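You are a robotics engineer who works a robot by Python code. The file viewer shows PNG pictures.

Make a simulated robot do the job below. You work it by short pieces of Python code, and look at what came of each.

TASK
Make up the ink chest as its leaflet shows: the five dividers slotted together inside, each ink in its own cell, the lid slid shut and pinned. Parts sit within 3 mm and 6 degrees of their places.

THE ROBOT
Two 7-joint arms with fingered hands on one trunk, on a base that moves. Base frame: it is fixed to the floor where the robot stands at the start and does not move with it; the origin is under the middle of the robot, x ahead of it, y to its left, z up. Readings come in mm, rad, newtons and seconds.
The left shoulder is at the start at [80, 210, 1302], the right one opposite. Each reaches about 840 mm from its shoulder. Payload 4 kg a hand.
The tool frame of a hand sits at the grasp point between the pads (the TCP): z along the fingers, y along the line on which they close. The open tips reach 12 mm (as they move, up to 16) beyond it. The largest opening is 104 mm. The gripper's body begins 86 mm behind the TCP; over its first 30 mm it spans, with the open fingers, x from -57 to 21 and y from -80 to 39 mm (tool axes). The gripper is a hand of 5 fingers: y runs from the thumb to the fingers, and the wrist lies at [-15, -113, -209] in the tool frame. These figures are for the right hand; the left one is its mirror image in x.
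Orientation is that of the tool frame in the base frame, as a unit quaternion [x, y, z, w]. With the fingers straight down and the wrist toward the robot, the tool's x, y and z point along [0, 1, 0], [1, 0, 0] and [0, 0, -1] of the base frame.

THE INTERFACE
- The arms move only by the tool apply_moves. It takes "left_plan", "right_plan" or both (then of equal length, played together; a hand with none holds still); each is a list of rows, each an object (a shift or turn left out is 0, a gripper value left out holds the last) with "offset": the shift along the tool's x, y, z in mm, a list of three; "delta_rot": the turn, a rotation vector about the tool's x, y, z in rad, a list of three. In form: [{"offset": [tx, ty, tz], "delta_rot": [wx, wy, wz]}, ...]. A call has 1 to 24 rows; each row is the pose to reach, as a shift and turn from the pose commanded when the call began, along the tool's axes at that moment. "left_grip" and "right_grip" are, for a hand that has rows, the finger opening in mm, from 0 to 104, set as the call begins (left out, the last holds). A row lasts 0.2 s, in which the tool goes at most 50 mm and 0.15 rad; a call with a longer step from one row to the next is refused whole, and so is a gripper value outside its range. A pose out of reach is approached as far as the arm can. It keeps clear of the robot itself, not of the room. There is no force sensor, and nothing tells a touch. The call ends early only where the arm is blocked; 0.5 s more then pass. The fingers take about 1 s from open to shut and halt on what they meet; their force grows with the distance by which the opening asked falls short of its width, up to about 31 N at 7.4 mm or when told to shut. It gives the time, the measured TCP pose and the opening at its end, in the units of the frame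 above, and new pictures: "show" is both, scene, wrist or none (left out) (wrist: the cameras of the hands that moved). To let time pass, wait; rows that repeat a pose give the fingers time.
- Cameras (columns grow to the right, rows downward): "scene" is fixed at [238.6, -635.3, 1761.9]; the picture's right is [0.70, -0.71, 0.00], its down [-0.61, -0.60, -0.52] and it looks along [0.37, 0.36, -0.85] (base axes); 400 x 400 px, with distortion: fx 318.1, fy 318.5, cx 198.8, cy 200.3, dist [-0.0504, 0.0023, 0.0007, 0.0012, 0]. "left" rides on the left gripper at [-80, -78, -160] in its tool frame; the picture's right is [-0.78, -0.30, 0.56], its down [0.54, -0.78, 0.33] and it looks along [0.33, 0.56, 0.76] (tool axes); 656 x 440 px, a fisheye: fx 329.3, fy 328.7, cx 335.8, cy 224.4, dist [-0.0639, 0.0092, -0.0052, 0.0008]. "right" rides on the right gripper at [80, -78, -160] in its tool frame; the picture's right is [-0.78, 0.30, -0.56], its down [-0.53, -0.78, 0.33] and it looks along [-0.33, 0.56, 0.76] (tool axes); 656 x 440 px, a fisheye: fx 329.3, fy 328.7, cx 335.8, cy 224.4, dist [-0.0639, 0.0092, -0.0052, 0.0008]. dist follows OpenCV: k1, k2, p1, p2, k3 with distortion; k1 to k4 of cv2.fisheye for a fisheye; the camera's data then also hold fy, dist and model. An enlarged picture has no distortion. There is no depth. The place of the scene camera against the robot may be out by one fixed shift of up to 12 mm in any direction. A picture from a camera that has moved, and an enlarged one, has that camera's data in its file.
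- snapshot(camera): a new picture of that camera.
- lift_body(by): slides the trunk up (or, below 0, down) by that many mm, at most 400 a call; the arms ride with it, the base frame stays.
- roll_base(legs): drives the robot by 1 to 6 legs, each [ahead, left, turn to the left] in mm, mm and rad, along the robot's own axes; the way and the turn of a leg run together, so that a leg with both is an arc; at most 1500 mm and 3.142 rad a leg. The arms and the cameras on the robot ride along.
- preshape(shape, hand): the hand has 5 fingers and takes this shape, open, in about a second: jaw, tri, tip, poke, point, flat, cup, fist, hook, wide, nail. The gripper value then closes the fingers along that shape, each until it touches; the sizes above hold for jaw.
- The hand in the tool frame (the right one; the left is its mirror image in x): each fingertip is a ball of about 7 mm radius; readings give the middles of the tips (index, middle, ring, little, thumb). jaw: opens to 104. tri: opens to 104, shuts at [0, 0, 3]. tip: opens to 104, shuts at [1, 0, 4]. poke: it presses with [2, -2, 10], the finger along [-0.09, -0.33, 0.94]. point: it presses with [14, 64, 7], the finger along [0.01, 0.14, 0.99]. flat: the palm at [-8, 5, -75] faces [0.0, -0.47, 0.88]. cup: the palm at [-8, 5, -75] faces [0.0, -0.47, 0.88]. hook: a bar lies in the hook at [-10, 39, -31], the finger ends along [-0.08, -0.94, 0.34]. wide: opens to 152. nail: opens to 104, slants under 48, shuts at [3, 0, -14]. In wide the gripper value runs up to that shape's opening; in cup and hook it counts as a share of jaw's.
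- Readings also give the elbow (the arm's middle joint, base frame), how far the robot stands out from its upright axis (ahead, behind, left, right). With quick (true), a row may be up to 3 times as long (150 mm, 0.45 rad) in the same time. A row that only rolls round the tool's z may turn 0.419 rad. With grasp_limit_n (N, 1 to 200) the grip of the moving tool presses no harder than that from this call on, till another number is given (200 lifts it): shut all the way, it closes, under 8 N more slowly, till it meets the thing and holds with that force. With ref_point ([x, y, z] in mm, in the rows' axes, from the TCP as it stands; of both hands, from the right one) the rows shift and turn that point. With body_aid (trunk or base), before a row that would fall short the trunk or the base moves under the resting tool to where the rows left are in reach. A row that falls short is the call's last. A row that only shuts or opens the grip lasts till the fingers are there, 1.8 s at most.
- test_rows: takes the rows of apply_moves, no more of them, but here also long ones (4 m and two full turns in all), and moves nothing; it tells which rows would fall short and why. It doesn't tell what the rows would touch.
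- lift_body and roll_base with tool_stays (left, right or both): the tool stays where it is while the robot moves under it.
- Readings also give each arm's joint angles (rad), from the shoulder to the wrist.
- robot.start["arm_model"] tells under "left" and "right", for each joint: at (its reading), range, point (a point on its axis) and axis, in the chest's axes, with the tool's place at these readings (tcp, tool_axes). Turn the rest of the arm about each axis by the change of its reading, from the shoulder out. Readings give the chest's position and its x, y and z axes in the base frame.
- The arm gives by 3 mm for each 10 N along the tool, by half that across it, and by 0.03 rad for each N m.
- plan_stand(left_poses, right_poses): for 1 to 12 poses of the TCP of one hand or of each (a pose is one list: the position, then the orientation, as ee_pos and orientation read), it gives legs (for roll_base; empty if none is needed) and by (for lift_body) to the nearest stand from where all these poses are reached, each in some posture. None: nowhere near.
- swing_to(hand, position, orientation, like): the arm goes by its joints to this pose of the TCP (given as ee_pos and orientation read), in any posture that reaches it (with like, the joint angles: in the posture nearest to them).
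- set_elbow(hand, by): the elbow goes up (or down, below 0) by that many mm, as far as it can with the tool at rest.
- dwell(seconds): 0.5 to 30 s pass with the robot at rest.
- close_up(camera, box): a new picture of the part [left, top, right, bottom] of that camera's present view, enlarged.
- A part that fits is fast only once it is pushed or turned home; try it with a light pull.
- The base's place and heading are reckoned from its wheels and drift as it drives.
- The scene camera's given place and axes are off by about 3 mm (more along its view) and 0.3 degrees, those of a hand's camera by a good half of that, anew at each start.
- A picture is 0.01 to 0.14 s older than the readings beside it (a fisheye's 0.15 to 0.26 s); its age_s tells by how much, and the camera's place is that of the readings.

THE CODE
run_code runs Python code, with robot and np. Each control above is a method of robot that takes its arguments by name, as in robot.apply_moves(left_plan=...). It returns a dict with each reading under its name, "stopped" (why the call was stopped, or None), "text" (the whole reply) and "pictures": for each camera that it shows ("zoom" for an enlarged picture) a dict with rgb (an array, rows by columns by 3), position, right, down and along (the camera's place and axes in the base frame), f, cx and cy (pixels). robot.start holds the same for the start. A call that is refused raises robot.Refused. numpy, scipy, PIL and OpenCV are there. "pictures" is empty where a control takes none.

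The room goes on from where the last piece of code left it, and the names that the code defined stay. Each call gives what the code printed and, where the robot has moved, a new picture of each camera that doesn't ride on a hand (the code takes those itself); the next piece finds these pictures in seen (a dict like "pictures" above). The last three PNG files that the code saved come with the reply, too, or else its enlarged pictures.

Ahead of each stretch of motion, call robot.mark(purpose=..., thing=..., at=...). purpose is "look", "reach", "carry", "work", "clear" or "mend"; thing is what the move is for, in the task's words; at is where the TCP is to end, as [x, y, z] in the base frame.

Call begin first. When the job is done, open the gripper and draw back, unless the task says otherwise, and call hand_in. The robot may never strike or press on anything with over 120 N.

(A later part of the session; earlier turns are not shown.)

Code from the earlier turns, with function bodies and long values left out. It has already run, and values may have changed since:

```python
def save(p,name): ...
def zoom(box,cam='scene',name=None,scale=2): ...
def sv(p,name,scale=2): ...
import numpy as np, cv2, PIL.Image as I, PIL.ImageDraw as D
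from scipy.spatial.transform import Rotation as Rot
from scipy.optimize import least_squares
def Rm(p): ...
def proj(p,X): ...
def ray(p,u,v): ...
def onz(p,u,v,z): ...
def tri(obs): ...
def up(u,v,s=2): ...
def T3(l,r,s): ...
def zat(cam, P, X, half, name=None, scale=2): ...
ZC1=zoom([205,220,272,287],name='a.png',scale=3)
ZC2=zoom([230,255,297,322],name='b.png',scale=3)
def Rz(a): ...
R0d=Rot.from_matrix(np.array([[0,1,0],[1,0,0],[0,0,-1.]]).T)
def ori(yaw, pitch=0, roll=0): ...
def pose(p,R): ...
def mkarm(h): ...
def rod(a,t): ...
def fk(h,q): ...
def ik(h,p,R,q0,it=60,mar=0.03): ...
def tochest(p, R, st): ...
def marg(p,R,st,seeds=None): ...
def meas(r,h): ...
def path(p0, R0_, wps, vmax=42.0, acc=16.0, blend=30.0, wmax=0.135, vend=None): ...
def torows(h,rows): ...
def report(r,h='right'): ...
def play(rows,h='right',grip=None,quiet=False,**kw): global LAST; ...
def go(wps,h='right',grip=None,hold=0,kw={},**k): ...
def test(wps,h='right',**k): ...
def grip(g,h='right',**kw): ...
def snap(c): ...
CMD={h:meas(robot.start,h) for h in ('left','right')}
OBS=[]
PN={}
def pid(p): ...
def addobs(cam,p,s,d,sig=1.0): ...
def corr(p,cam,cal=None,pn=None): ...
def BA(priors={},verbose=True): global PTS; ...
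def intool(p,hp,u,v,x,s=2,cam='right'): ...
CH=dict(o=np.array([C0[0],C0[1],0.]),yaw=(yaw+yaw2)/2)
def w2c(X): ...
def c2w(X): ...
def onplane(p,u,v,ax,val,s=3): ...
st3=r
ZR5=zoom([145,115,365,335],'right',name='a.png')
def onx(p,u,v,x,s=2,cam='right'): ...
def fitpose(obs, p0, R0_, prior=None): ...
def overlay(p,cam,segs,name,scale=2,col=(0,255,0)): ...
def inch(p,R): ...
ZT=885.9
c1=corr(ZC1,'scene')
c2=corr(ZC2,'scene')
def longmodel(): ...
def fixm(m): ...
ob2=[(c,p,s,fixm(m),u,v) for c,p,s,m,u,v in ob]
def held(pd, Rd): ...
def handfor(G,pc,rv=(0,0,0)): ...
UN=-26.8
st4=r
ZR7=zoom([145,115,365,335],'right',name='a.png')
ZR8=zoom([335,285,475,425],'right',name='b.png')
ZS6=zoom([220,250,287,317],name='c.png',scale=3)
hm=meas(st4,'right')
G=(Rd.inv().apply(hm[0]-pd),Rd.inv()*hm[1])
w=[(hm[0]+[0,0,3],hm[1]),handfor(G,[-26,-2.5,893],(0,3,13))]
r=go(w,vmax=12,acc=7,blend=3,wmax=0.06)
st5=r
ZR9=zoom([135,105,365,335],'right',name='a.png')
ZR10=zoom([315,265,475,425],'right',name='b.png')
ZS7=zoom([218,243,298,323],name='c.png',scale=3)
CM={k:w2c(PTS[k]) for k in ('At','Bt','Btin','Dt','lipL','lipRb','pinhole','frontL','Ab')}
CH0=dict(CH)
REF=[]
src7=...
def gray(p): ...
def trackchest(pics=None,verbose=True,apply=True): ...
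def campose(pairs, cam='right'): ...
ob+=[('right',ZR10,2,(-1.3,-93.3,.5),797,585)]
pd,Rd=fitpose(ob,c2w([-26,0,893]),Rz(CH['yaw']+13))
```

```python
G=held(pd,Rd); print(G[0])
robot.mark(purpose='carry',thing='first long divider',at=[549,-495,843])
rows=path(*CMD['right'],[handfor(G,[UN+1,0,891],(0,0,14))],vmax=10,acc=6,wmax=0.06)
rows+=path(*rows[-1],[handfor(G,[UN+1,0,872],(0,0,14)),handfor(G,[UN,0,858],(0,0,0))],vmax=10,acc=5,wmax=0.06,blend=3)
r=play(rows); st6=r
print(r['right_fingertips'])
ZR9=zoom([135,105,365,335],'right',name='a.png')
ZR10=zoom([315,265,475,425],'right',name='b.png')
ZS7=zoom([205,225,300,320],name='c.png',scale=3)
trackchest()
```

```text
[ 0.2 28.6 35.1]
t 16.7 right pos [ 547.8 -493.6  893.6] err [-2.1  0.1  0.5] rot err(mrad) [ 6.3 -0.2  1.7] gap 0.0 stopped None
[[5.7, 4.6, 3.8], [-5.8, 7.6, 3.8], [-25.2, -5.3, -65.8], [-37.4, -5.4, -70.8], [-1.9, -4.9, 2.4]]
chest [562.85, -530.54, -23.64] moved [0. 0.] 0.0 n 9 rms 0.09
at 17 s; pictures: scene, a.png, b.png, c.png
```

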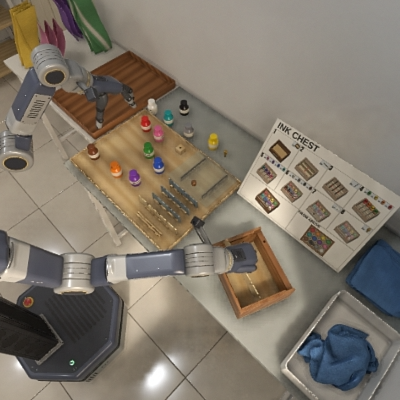

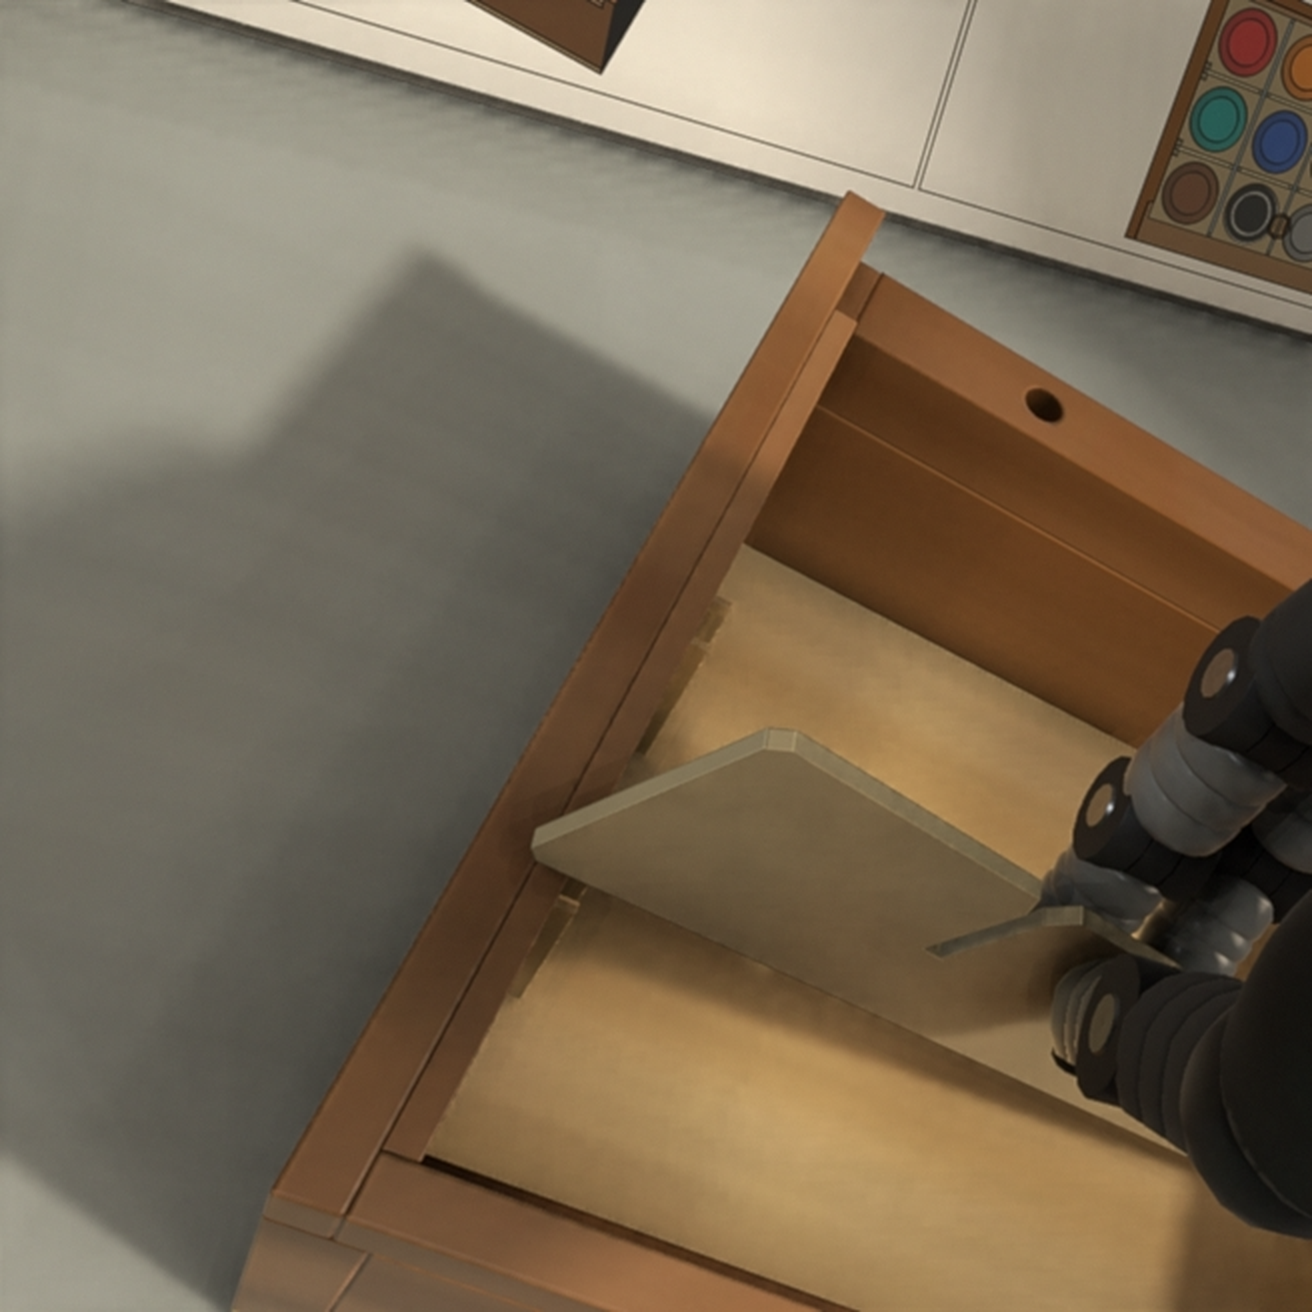

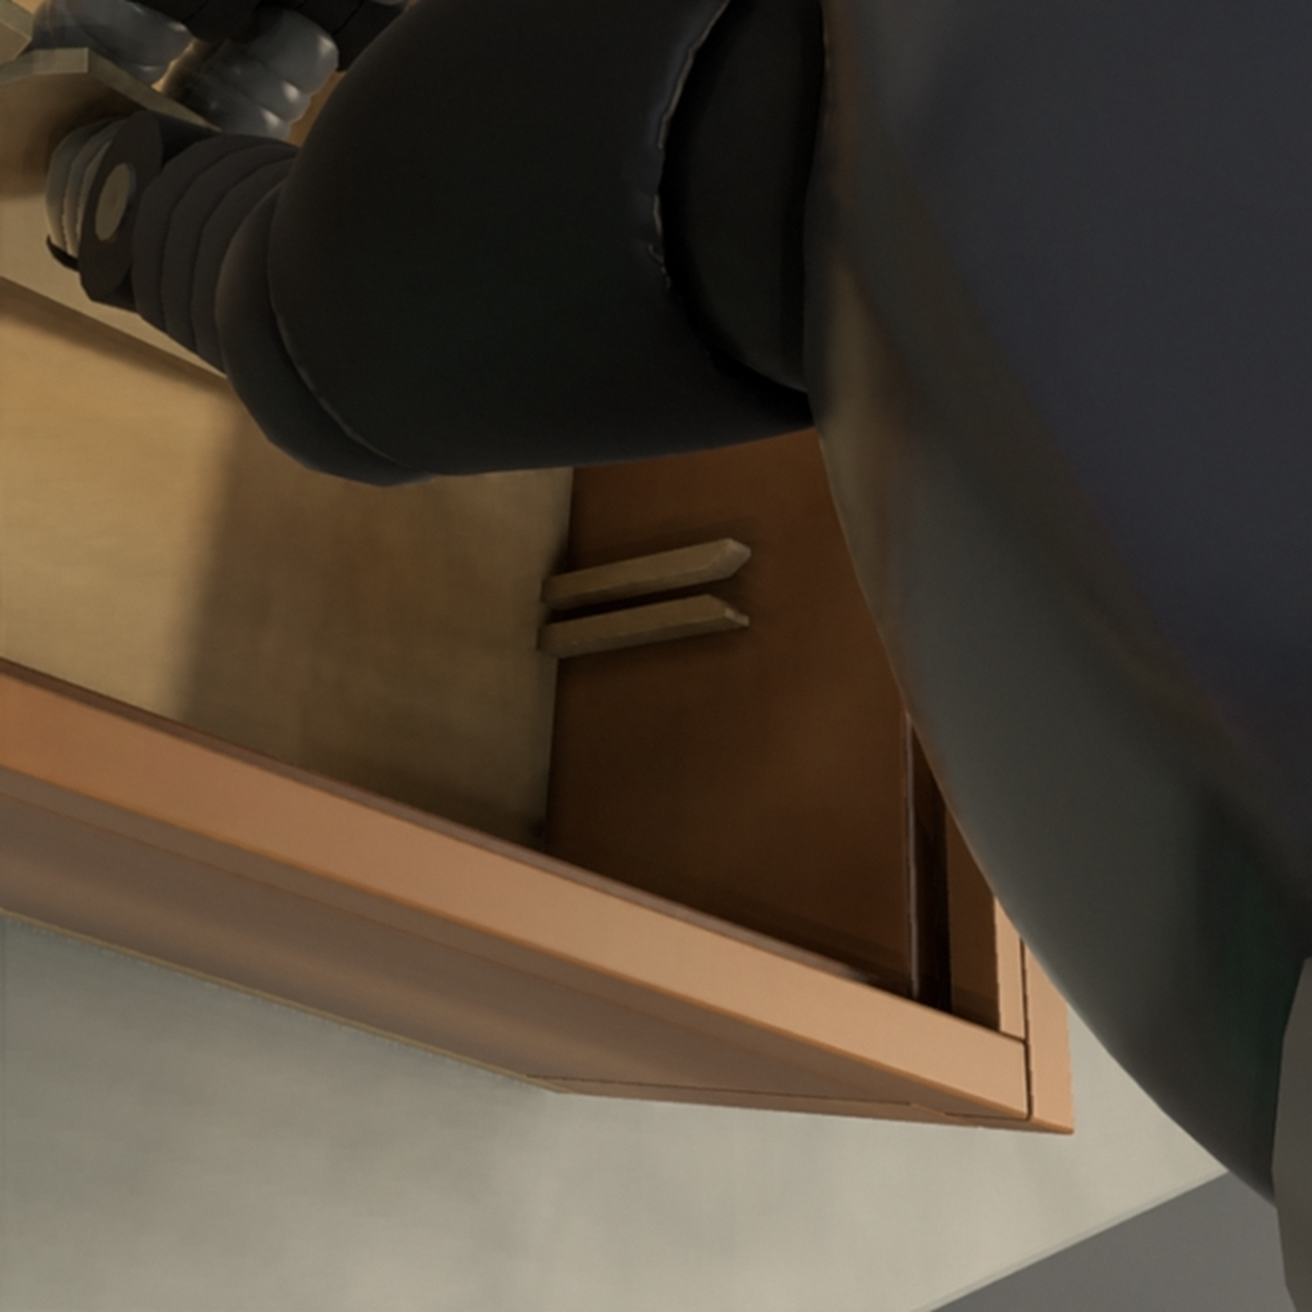

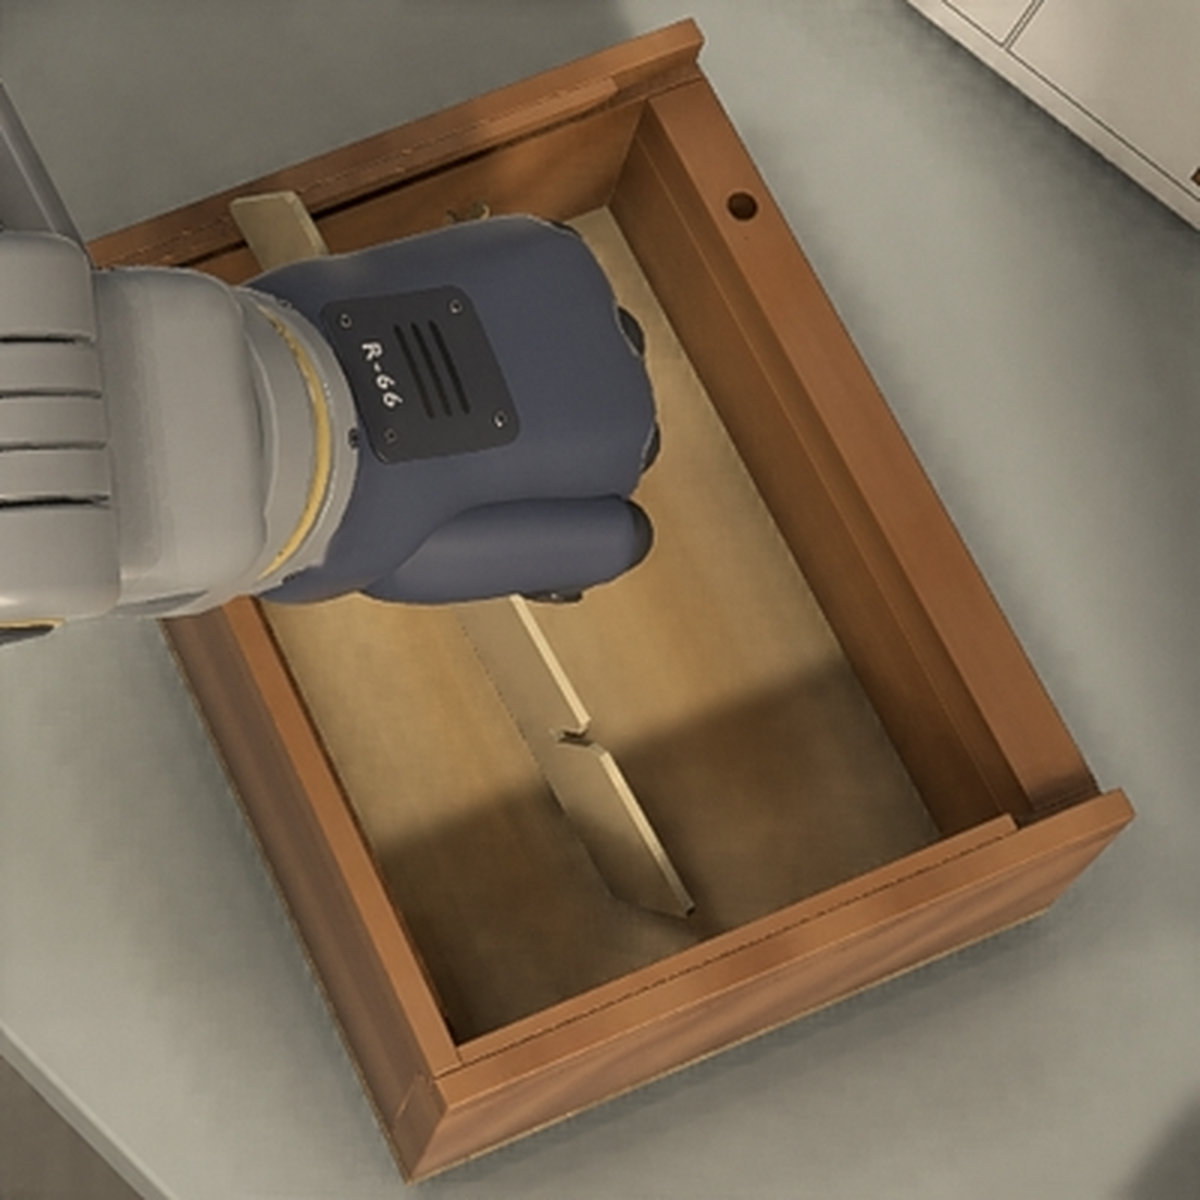

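```python
print('pred left top in earlier picture',[proj(c1,pd+Rd.apply(m)) for m in [(0,91.4,36),(-1.3,93.6,34),(-1.3,93.6,2)]])
import glob; print(sorted(glob.glob('*065*'))+sorted(glob.glob('**/*065*',recursive=True)))
pd5,Rd5=pd,Rd
campose([(ZR9,{'At':(272,1191),'Bt':(849,190),'Btin':(886,212),'lipL':(857,321),'pinhole':(1044,405),'frontL':(884,274)}),(ZR10,{'Dt':(1074,1133),'lipRb':(999,1031)})])
ob=[('right',ZR9,2,m,*uv) for m,uv in [((-1.3,93.6,34),(768,748)),((-1.3,91.4,36),(796,751)),((1.3,91.4,36),(798,731)),((-1.3,93.6,2),(531,849)),((1.3,93.6,2),(535,829)),((-1.3,91.6,0),(536,860)),((-1.3,49.6,18),(925,950)),((-1.3,46,18),(939,957)),((-1.3,43.1,36),(1082,924))]]
ob+=[('scene',ZS7,3,m,*uv) for m,uv in [((-1.3,-91.4,36),(685,912)),((1.3,-91.4,36),(694,908)),((-1.3,-91.6,0),(610,893)),((-1.3,-52.5,36),(600,757)),((-1.3,-43.1,36),(580,725)),((-1.3,-46,18),(551,731)),((-1.3,93.6,2),(233,201)),((1.3,91.4,36),(299,195))]]
pd,Rd=fitpose(ob,c2w([-26,0,853]),Rz(CH['yaw'])*Rot.from_euler('x',25,degrees=True)); print(inch(pd,Rd))
print([w2c(pd+Rd.apply(m)) for m in [(0,93.6,2),(0,91.6,0),(0,-93.6,0),(0,93.6,36),(0,-93.6,36)]])
G6=held(pd,Rd); print(G6[0],w2c(CMD['right'][0]))
for nm,(p_,R_),(a_,b_) in [('cmd',CMD['right'],(0,0)),('meas',meas(st6,'right'),(0,0)),('meas5',meas(st5,'right'),(0,0))]: print(nm,w2c(p_),(Rz(-CH['yaw'])*R_*R0d.inv()).as_rotvec(degrees=True))
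print([ (w2c(p_),(Rz(-CH['yaw'])*R_*G[1].inv()).as_rotvec(degrees=True), w2c(p_+(R_*G[1].inv()).apply(np.array([0,93.6,0])-G[0]))) for p_,R_ in rows])
```

```text
pred left top in earlier picture [array([130.2, 108.7]), array([125.1, 107.7]), array([117.9, 131.5])]
['pics/065_zoom.json', 'pics/065_zoom.png']
view [-0.7  1.   2.8 -0.1  0.1  0. ] [0.1 0.2 0.2 0.3 0.1 0.4 0.1 0.2]
res [0.9 0.6 0.6 1.5 1.6 1.4 0.6 1.1 0.5 0.9 1.4 0.7 0.3 0.7 0.5 1.9 1. ]
(array([-27.6,  16.5, 851.1]), array([25.2,  7.7, 11.9]))
[array([-43.2,  98.5, 893.6]), array([-43.2,  97.5, 890.9]), array([-11.7, -66.3, 810.5]), array([-37.3,  84.6, 924.1]), array([ -5.5, -81. , 842.8])]
[ 0.2 28.7 32.9] [-26.6  28.5 893.1]
cmd [-26.6  28.5 893.1] [ 4.8 -5.4 -3.6]
meas [-28.6  27.8 893.6] [ 5.2 -5.3 -3.6]
meas5 [-34.4  25.4 930.1] [ 9.1 -4.6  3.4]
[(array([-32.3,  26. , 929.3]), array([3. , 0.4, 8.5]), array([-42.5,  92.1, 897.7])), (array([-32.4,  26.8, 927.9]), array([ 1.7,  0.2, 10.8]), array([-45.1,  91.6, 894.8])), (array([-32.5,  27.5, 926.6]), array([ 0.5,  0.1, 13.1]), array([-47.5,  91. , 892. ])), (array([-32.5,  27.7, 926.1]), array([-0.,  0., 14.]), array([-48.5,  90.8, 891. ])), (array([-32.5,  27.7, 922.4]), array([-0.,  0., 14.]), array([-48.5,  90.8, 887.3])), (array([-32.5,  27.7, 914. ]), array([ 0.,  0., 14.]), array([-48.5,  90.8, 878.9])), (array([-32. ,  27.8, 906.3]), array([-0. , -0. , 13.1]), array([-47. ,  91.1, 871.2])), (array([-30.8,  28. , 903. ]), array([-0. ,  0. ,  9.9]), array([-42.2,  92. , 867.9])), (array([-29.4,  28.2, 899.8]), array([ 0. , -0. ,  6.7]), array([-37.3,  92.7, 864.7])), (array([-28.1,  28.3, 896.6]), array([-0. , -0. ,  3.5]), array([-32.3,  93.2, 861.5])), (array([-27. ,  28.5, 894.1]), array([-0.,  0.,  1.]), array([-28.3,  93.5, 859. ])), (array([-26.6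,  28.5, 893.1]), array([ 0., -0., -0.]), array([-26.8,  93.6, 858. ]))]
at 17 s; pictures: none, as the robot has not moved
```

```python
def fitshape(ob,p0,R0_,f,s0):
    O=[(corr(p,c),m,*up(u,v,s)) for c,p,s,m,u,v in ob]; Dr=np.array([ray(q,u,v) for q,m,u,v in O]); Pc=np.array([q['position'] for q,m,u,v in O])
    def res(x,det=False):
        M=np.array([f(m,x[6:]) for q,m,u,v in O]); W=(Rot.from_rotvec(x[3:6]/100)*R0_).apply(M)+p0+x[:3]; e=np.cross(W-Pc,Dr)
        return np.linalg.norm(e,axis=1) if det else np.r_[e.ravel()/0.3,(x[6:]-s0)/3]
    s=least_squares(res,np.r_[np.zeros(6),s0],loss='soft_l1',f_scale=2.); print('res',res(s.x,True),'shape',np.round(s.x[6:],2).tolist())
    return p0+s.x[:3],Rot.from_rotvec(s.x[3:6]/100)*R0_
def f(m,s):
    t,a,h=m; L,H,N,ND=s
    return (t, a+np.sign(a)*((L-93.6) if abs(a)>80 else (N-47.8)), h+((H-36) if h>30 else (ND-18) if h>10 else 0))
p_,R_=fitshape(ob,pd,Rd,f,np.array([93.6,36,47.8,18])); print(inch(p_,R_))
sg=[pd+Rd.apply(m) for m in longmodel()]
overlay(ZR9,'right',sg,'a.png')
Za=zoom([210,228,245,263]); overlay(Za,'scene',sg,'b.png',2)
Zb=zoom([235,272,275,312]); overlay(Zb,'scene',sg,'c.png',2)
```

```text
res [0.4 0.2 0.2 0.4 0.5 0.3 0.4 0.4 0.4 0.2 0.6 0.4 0.8 0.2 0.5 1.8 0.9] shape [94.02, 39.42, 47.99, 19.4]
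(array([-27. ,  17.5, 848.9]), array([25.4,  5.6, 11.5]))
at 17 s; pictures: a.png, b.png, c.png
```

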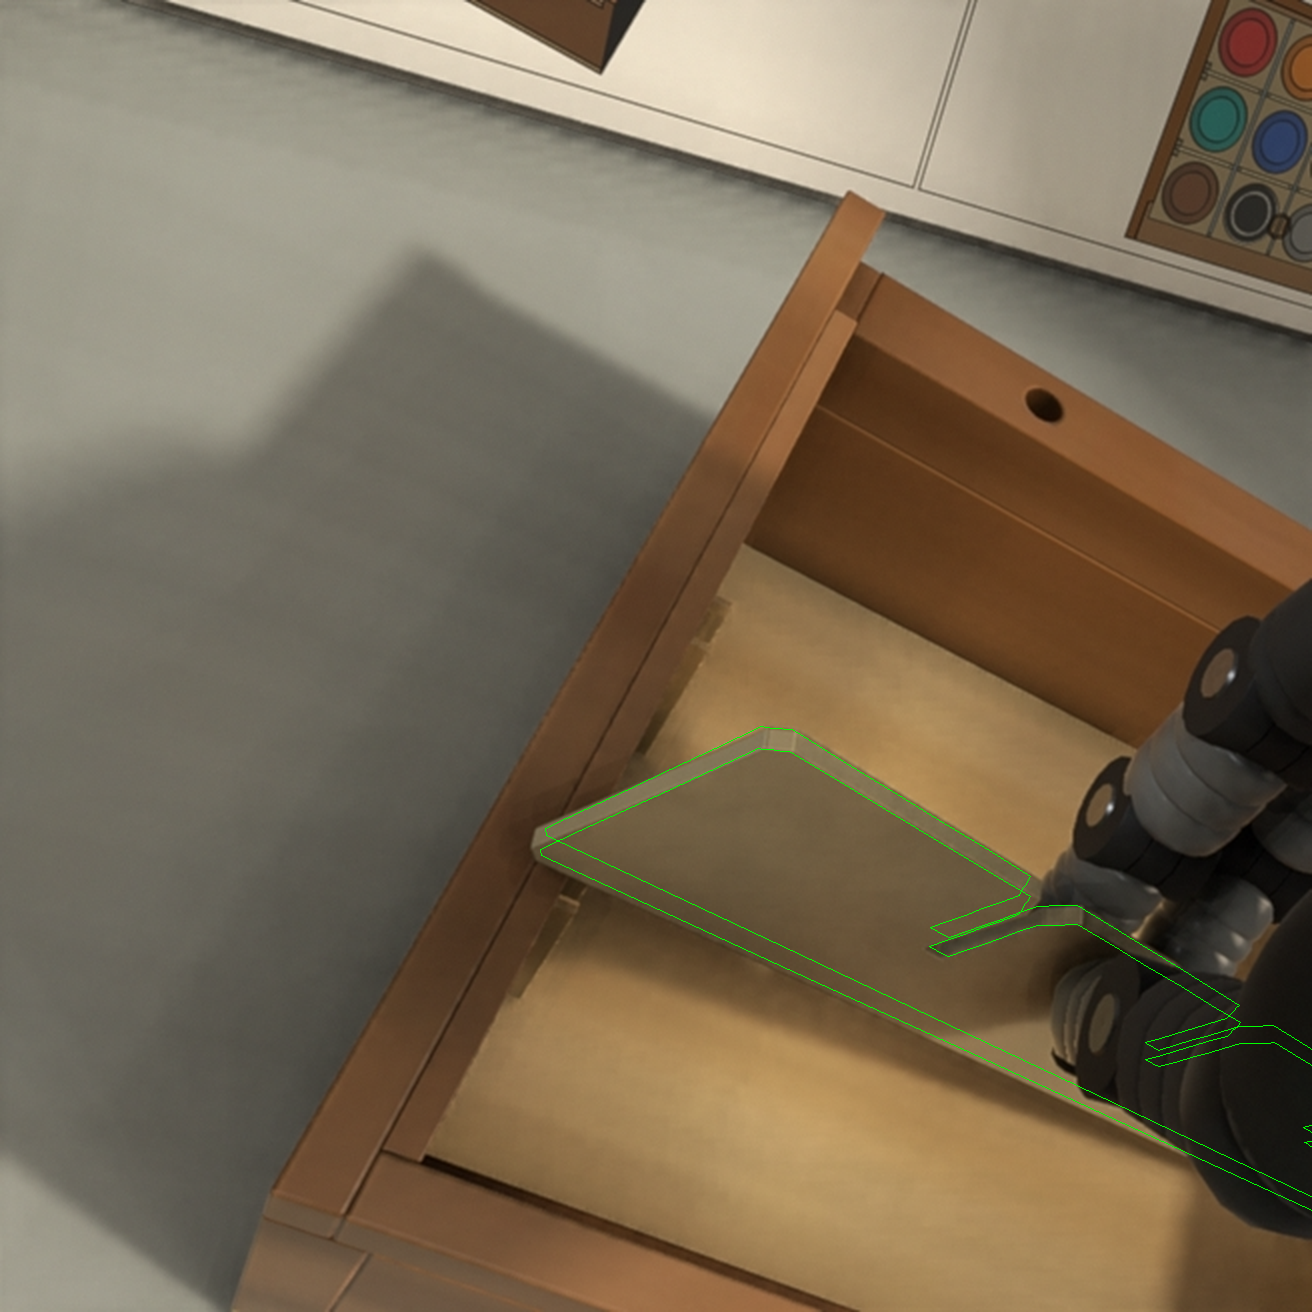

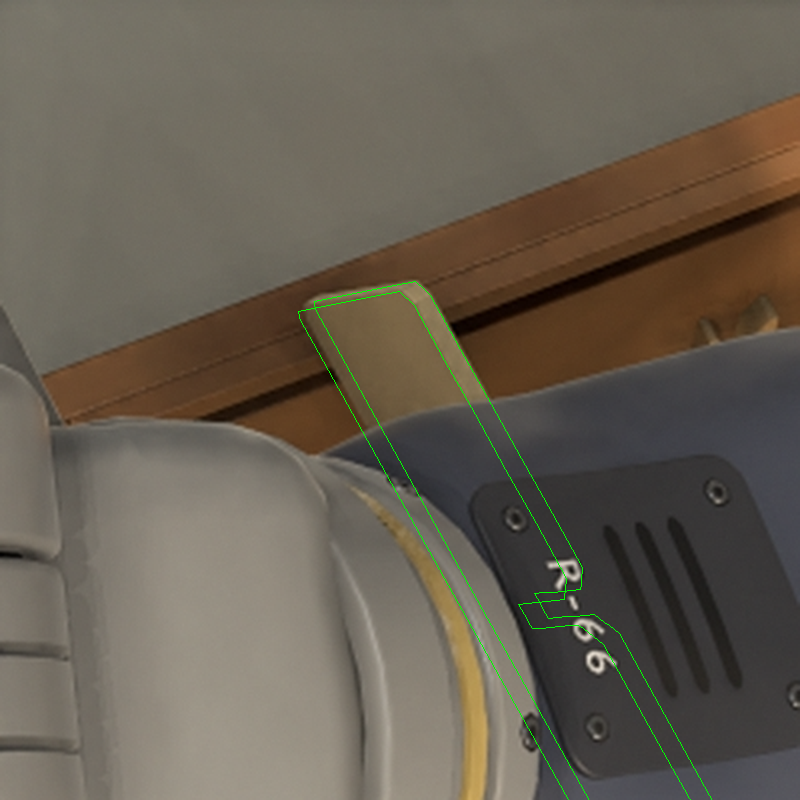

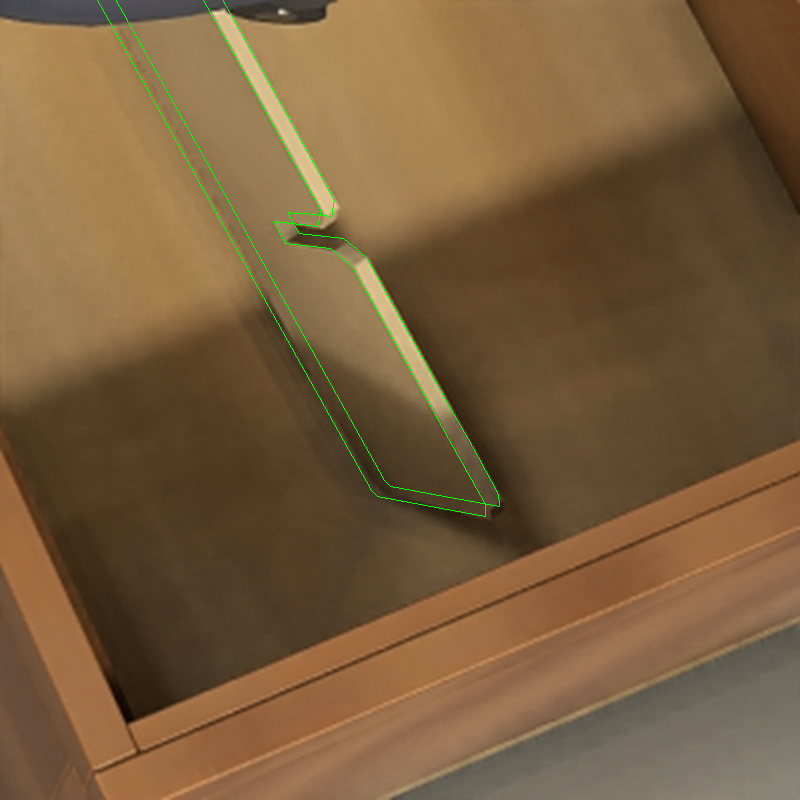

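```python
def longmodel():
    o=[(94,2),(94,38),(91.8,40)]
    for c in (48,0,-48): o+=[(c+4.7,40),(c+1.8,36),(c+1.8,20),(c-1.8,20),(c-1.8,36),(c-4.7,40)]
    o+=[(-91.8,40),(-94,38),(-94,2),(-92,0),(92,0),(94,2)]
    return [np.array([(t,a,h) for a,h in o]) for t in (-1.3,1.3)]
SH=np.array([94,40,48,20.])
ob6=[(c,p,s,f(m,SH),u,v) for c,p,s,m,u,v in ob]
pd,Rd=fitpose(ob6,p_,R_); print(inch(pd,Rd)); print([w2c(pd+Rd.apply(m)) for m in [(0,94,2),(0,92,0),(0,-92,0),(0,-94,38)]])
keep=dict(CH); CH.update(CH0)
a_,b_=fitpose([(c,p,s,f(m,SH),u,v) for c,p,s,m,u,v in ob2],c2w([-26,0,890]),Rz(-24)); print('first hover again',inch(a_,b_),[w2c(a_+b_.apply(m)) for m in [(0,94,0),(0,-94,0)]]); CH.update(keep)
G=held(pd,Rd); print(G[0])
p0,R0_=CMD['right']
w=[(p0+[0,0,9],R0_),(c2w(w2c(p0)+[2,-9,9]),Rz(13)*R0_),handfor(G,[UN+2,0,858],(0,0,20))]
rows=path(p0,R0_,w,vmax=10,acc=6,wmax=0.09,blend=2)
for a_,b_ in rows:
    Rr=b_*G[1].inv(); print([w2c(a_+Rr.apply(np.array(m)-G[0])) for m in [(0,94,0),(0,94,40),(0,-94,0),(0,-94,40)]])
print(robot.test_rows(right_plan=torows('right',rows))['text'])
```

```text
res [0.4 0.1 0.2 0.4 0.5 0.4 0.5 0.5 0.4 0.2 0.5 0.4 0.9 0.2 0.4 1.8 1. ]
(array([-26.9,  17.7, 848.4]), array([25.3,  5.3, 11.4]))
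[array([-42.7, 100. , 890.9]), array([-42.6,  99.1, 888.3]), array([-11.2, -63.7, 808.5]), array([ -5.8, -81.3, 841.9])]
res [0.2 0.2 0.5 0.5 0.2 0.3 0.3 0.2 0.3 0.2 0.4 0.2 0.3 0.6 0.4 0.6 0.2]
first hover again (array([-29.2,   0.4, 890.1]), array([0.8, 4.4, 2.9])) [array([-33.9,  94.3, 891.6]), array([-24.4, -93.4, 888.7])]
[ 0.5 28.9 35.8]
[array([-43. , 100.8, 893.8]), array([-37.7,  84.2, 929.8]), array([-10.8, -65.5, 812.3]), array([ -5.5, -82.1, 848.3])]
[array([-46.1,  97.9, 898.1]), array([-40. ,  81.6, 934.1]), array([ -5.6, -66.6, 816.7]), array([  0.5, -82.9, 852.7])]
[array([-51.5,  92.5, 898.1]), array([-44. ,  76.8, 934.1]), array([  3.1, -67.9, 816.7]), array([ 10.6, -83.6, 852.7])]
[array([-57. ,  87.2, 897.9]), array([-48.2,  72.2, 933.9]), array([ 11.3, -67.9, 816.4]), array([ 20.1, -82.9, 852.4])]
[array([-57.3,  87.7, 890.5]), array([-50.1,  75.2, 927.9]), array([ 12. , -73.6, 823.2]), array([ 19.3, -86. , 860.5])]
[array([-57.6,  88.6, 882.7]), array([-52.1,  78.9, 921.1]), array([ 11.7, -78.1, 830.6]), array([ 17.3, -87.8, 869. ])]
[array([-57.7,  89.1, 875.1]), array([-53.8,  82.2, 914.3]), array([ 10.9, -82.1, 838.4]), array([ 14.8, -88.9, 877.6])]
[array([-57.5,  89.1, 867.6]), array([-55.3,  85.1, 907.3]), array([  9.7, -85.3, 846.6]), array([ 11.9, -89.2, 886.4])]
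[array([-57.1,  88.6, 860.6]), array([-56.5,  87.5, 900.5]), array([  8.1, -87.6, 854.9]), array([  8.7, -88.7, 894.8])]
[array([-56.9,  88.3, 858. ]), array([-56.9,  88.3, 898. ]), array([  7.3, -88.3, 858. ]), array([  7.3, -88.3, 898. ])]
every row is in reach
right fingertips at the last pose, as now bent (base frame): [[547.0, -488.0, 890.0], [547.0, -500.0, 894.0], [519.0, -487.0, 961.0], [514.0, -495.0, 969.0], [536.0, -493.0, 891.0]]
at 17 s; pictures: scene
```

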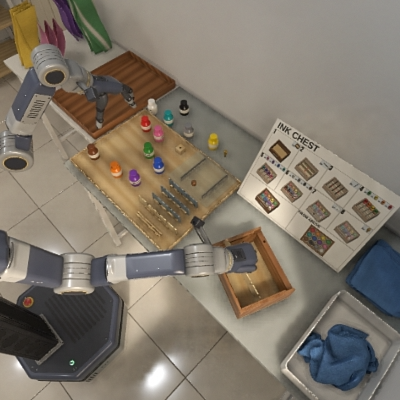

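```python
robot.mark(purpose='mend',thing='first long divider',at=rows[-1][0].tolist())
r=play(rows); st7=r
print(r['right_fingertips'])
R7=snap('right')
ZR9=zoom([135,105,365,335],'right',name='a.png')
ZR10=zoom([315,265,475,425],'right',name='b.png')
ZS7=zoom([205,225,300,320],name='c.png',scale=3)
trackchest()
```

```text
t 19.1 right pos [ 541.3 -494.1  896.6] err [-1.2 -2.3  2.8] rot err(mrad) [-3.  -6.9  3.3] gap 0.0 stopped None
[[6.7, 6.9, 3.8], [-7.8, 4.0, 2.9], [-25.2, -5.3, -65.8], [-37.4, -5.4, -70.8], [1.8, -5.8, 2.3]]
chest [563.4, -527.12, -24.27] moved [-0.9  3.4] -0.63 n 9 rms 0.10
at 19 s; pictures: scene, a.png, b.png, c.png
```

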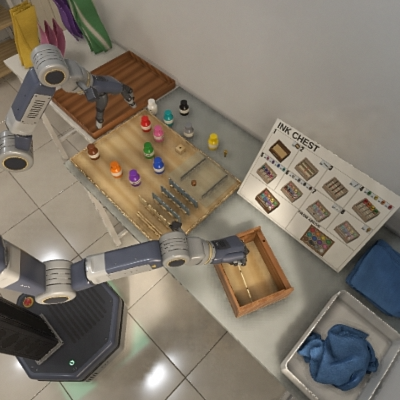

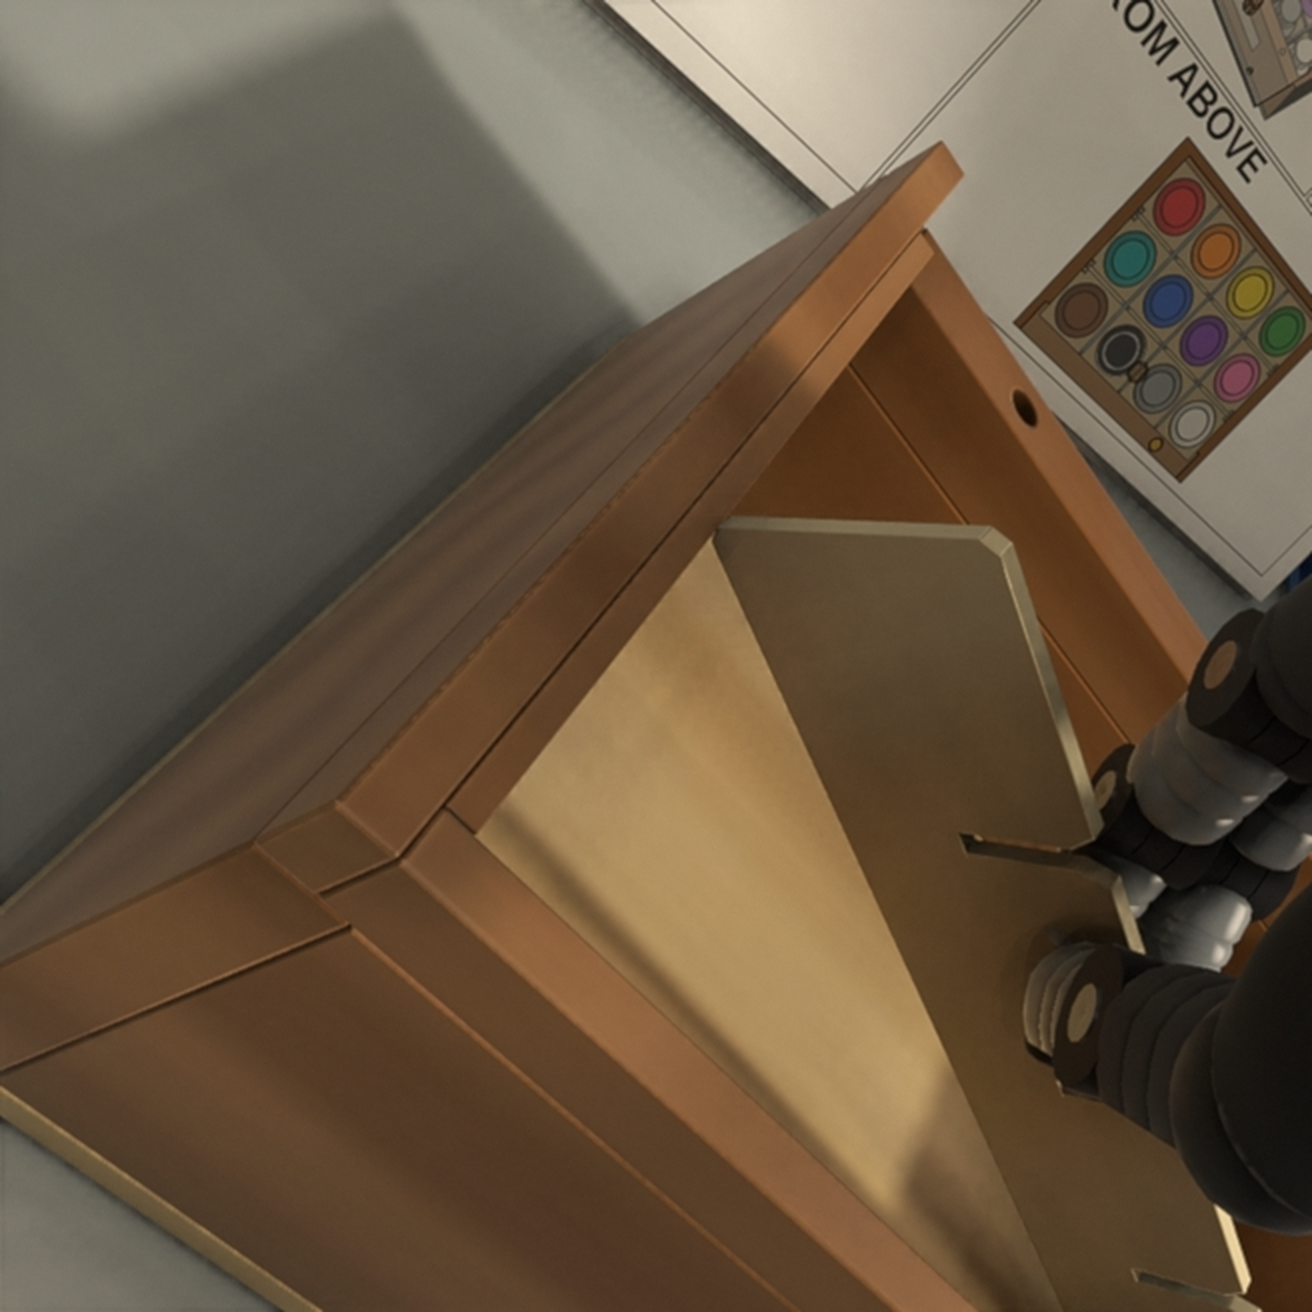

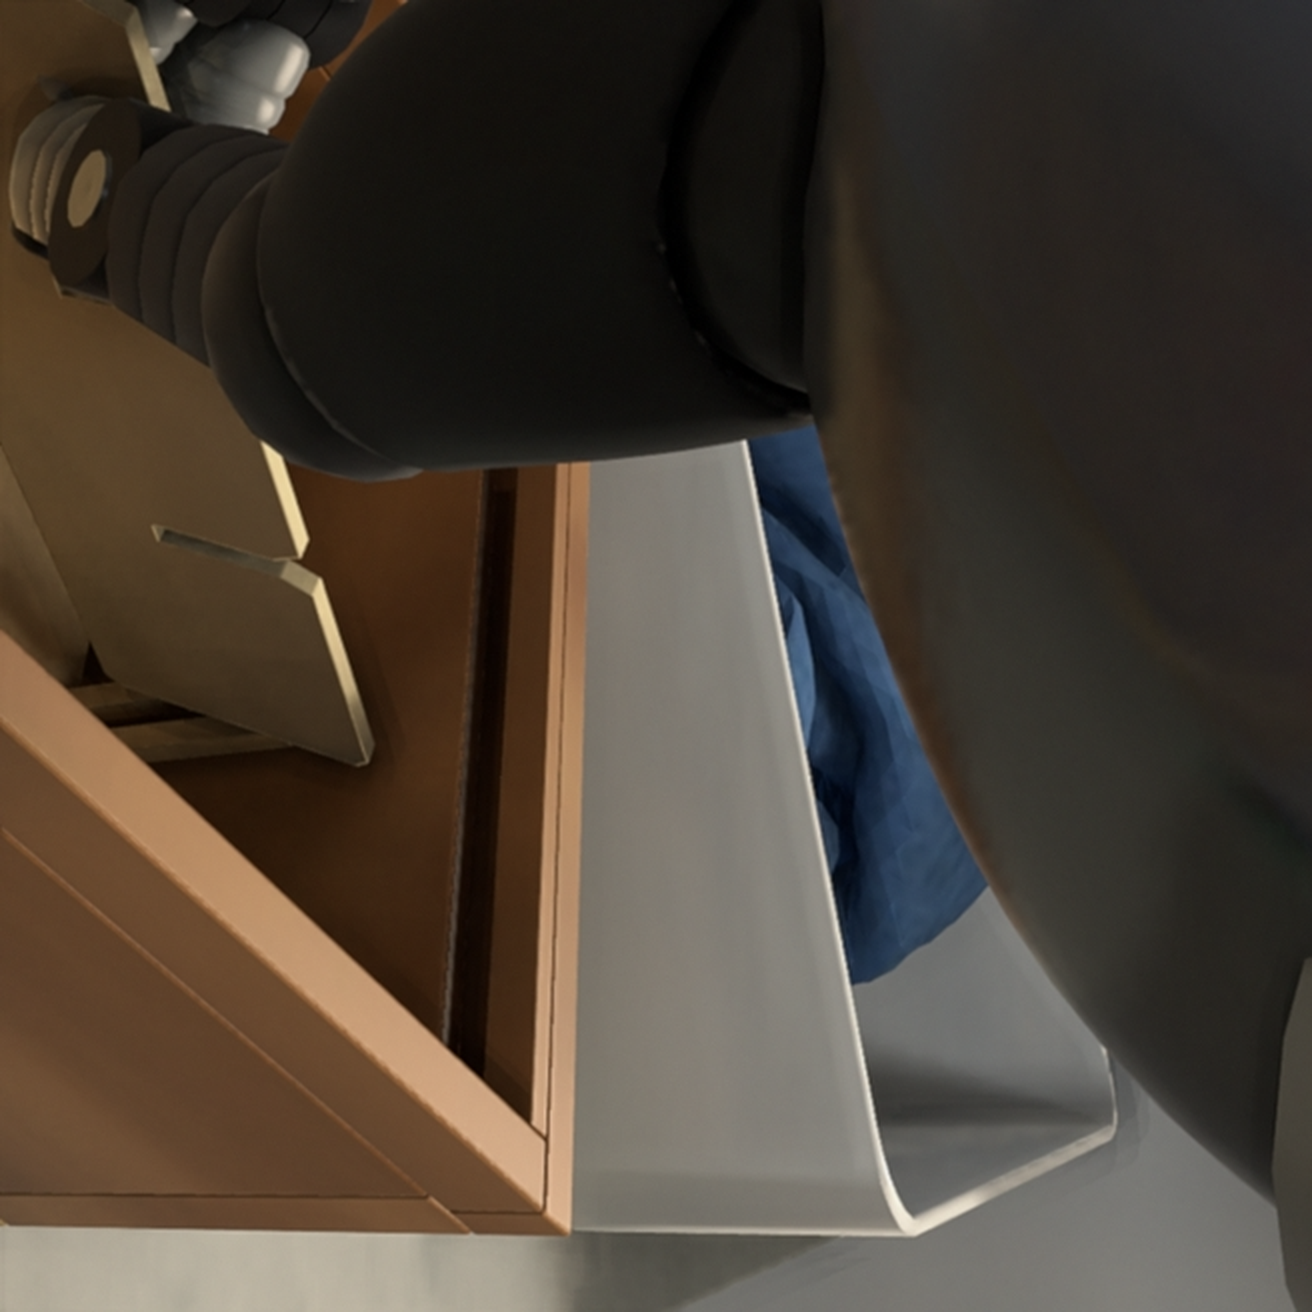

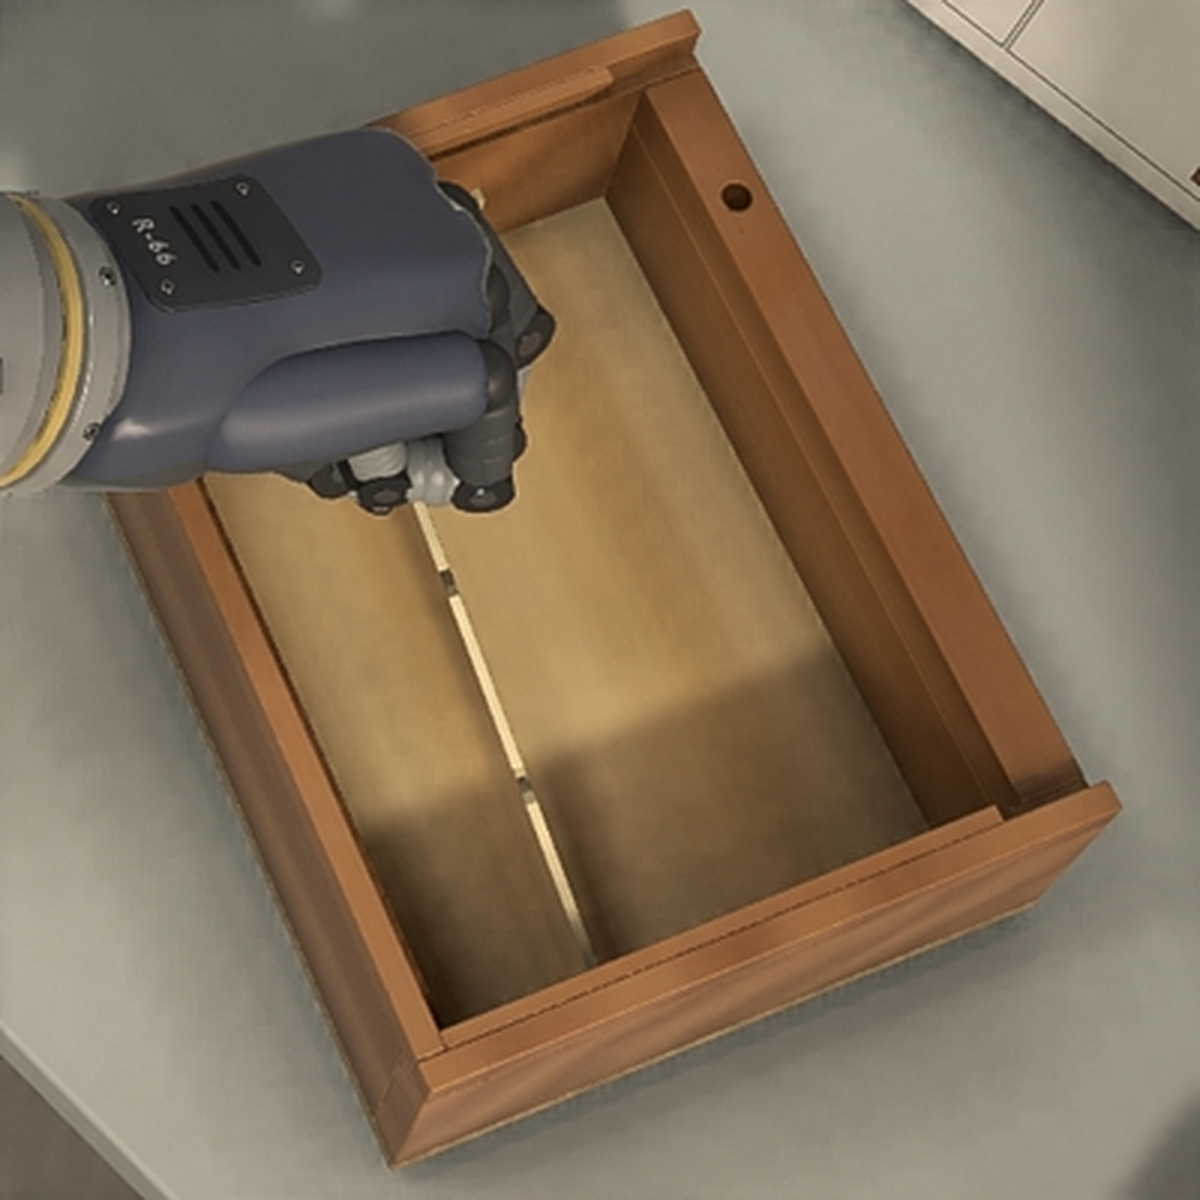

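```python
campose([(ZR9,{'At':(337,802),'Bt':(942,141),'Btin':(964,175),'lipL':(934,249),'pinhole':(1025,408)}),(ZR10,{'Dt':(571,1233),'lipRb':(531,1126)})])
ob=[('right',ZR9,2,m,*uv) for m,uv in [((-1.3,94,38),(981,540)),((-1.3,91.8,40),(1001,557)),((1.3,91.8,40),(1014,543)),((-1.3,94,2),(719,530)),((-1.3,49.8,20),(959,834)),((-1.3,46.2,20),(967,852)),((-1.3,43.3,40),(1114,887))]]
ob+=[('right',ZR10,2,m,*uv) for m,uv in [((-1.3,-94,38),(357,765)),((-1.3,-46.2,20),(151,526)),((-1.3,-49.8,20),(160,541)),((-1.3,-43.3,40),(296,543)),((-1.3,-52.7,40),(312,593)),((-1.3,-93,1),(108,678))]]
ob+=[('scene',ZS7,3,m,*uv) for m,uv in [((0,4.7,40),(445,569)),((0,-4.7,40),(453,597)),((0,-43.3,40),(519,775)),((0,-52.7,40),(531,803))]]
pd,Rd=fitpose(ob,c2w([-26,0,853]),Rz(CH['yaw'])*Rot.from_euler('x',15,degrees=True)); print(inch(pd,Rd))
print([w2c(pd+Rd.apply(m)) for m in [(0,94,2),(0,92,0),(0,94,38),(0,-92,0),(0,-94,38)]])
hm=meas(st7,'right'); print('hand',w2c(hm[0]),(Rz(-CH['yaw'])*hm[1]*R0d.inv()).as_rotvec(degrees=True))
print('in hand',Rd.inv().apply(hm[0]-pd),((hm[1]*R0d.inv()).inv()*Rd).as_rotvec(degrees=True), 'before',(R0d*G[1].inv()).as_rotvec(degrees=True))
print([Rd.inv().apply(hm[0]+hm[1].apply(t)-pd) for t in st7['right_fingertips']])
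```

```text
view [-2.1  0.3  0.8 -0.1  0.9  0.8] [0.2 0.2 0.2 0.9 0.2 0.3 0.4]
res [0.2 0.1 0.1 0.4 0.2 0.3 0.7 0.5 0.3 0.1 1.2 0.5 0.2 2.1 1.2 1.9 1.4]
(array([-24.5,   6.5, 854.2]), array([ 18.9, -13.2,  -2.4]))
[array([-24.7,  94.8, 886.7]), array([-24.3,  93.5, 884.2]), array([-33.1,  83.4, 919.8]), array([-24.8, -80.4, 824.2]), array([-33.5, -94.4, 858.5])]
hand [-33.7  21.  896.6] [-18.4 -15.9   6.9]
in hand [-0.9 27.5 36.5] [ 35.8   1.9 -14. ] before [20.9 11.9 13.5]
[array([ 4.8, 32.2, 29.3]), array([ 5. , 20.7, 38.6]), array([ -7.4,  44.3, 104.9]), array([ -5.4,  37.6, 116. ]), array([-6.6, 26.2, 33.9])]
at 19 s; pictures: none, as the robot has not moved
```

```python
def cori(yaw,roll=0,lean=0): return Rz(CH['yaw']+yaw)*Rot.from_euler('x',roll,degrees=True)*Rot.from_euler('y',lean,degrees=True)*R0d
w=[(c2w([-33.7,24,906]),cori(7,-18,-13)),(c2w([-27.6,22,906]),cori(32,-18,-3))]
robot.mark(purpose='mend',thing='first long divider',at=w[-1][0].tolist())
r=go(w,vmax=10,acc=6,wmax=0.09,blend=2); st8=r
print(r['right_fingertips'])
ZR9=zoom([135,105,435,405],'right',name='a.png')
ZS7=zoom([205,225,300,320],name='c.png',scale=3)
trackchest()
```

```text
t 21.0 right pos [ 545.3 -495.3  904.8] err [-2.   0.4 -1.2] rot err(mrad) [ 3.3 -1.3 -3.9] gap 0.0 stopped None
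[[6.7, 6.9, 3.8], [-8.2, 4.8, 3.3], [-25.2, -5.3, -65.8], [-37.4, -5.4, -70.8], [0.2, -5.7, 2.6]]
chest [563.71, -525.27, -24.57] moved [-0.5  1.8] -0.31 n 10 rms 0.06
at 21 s; pictures: scene, a.png, c.png
```

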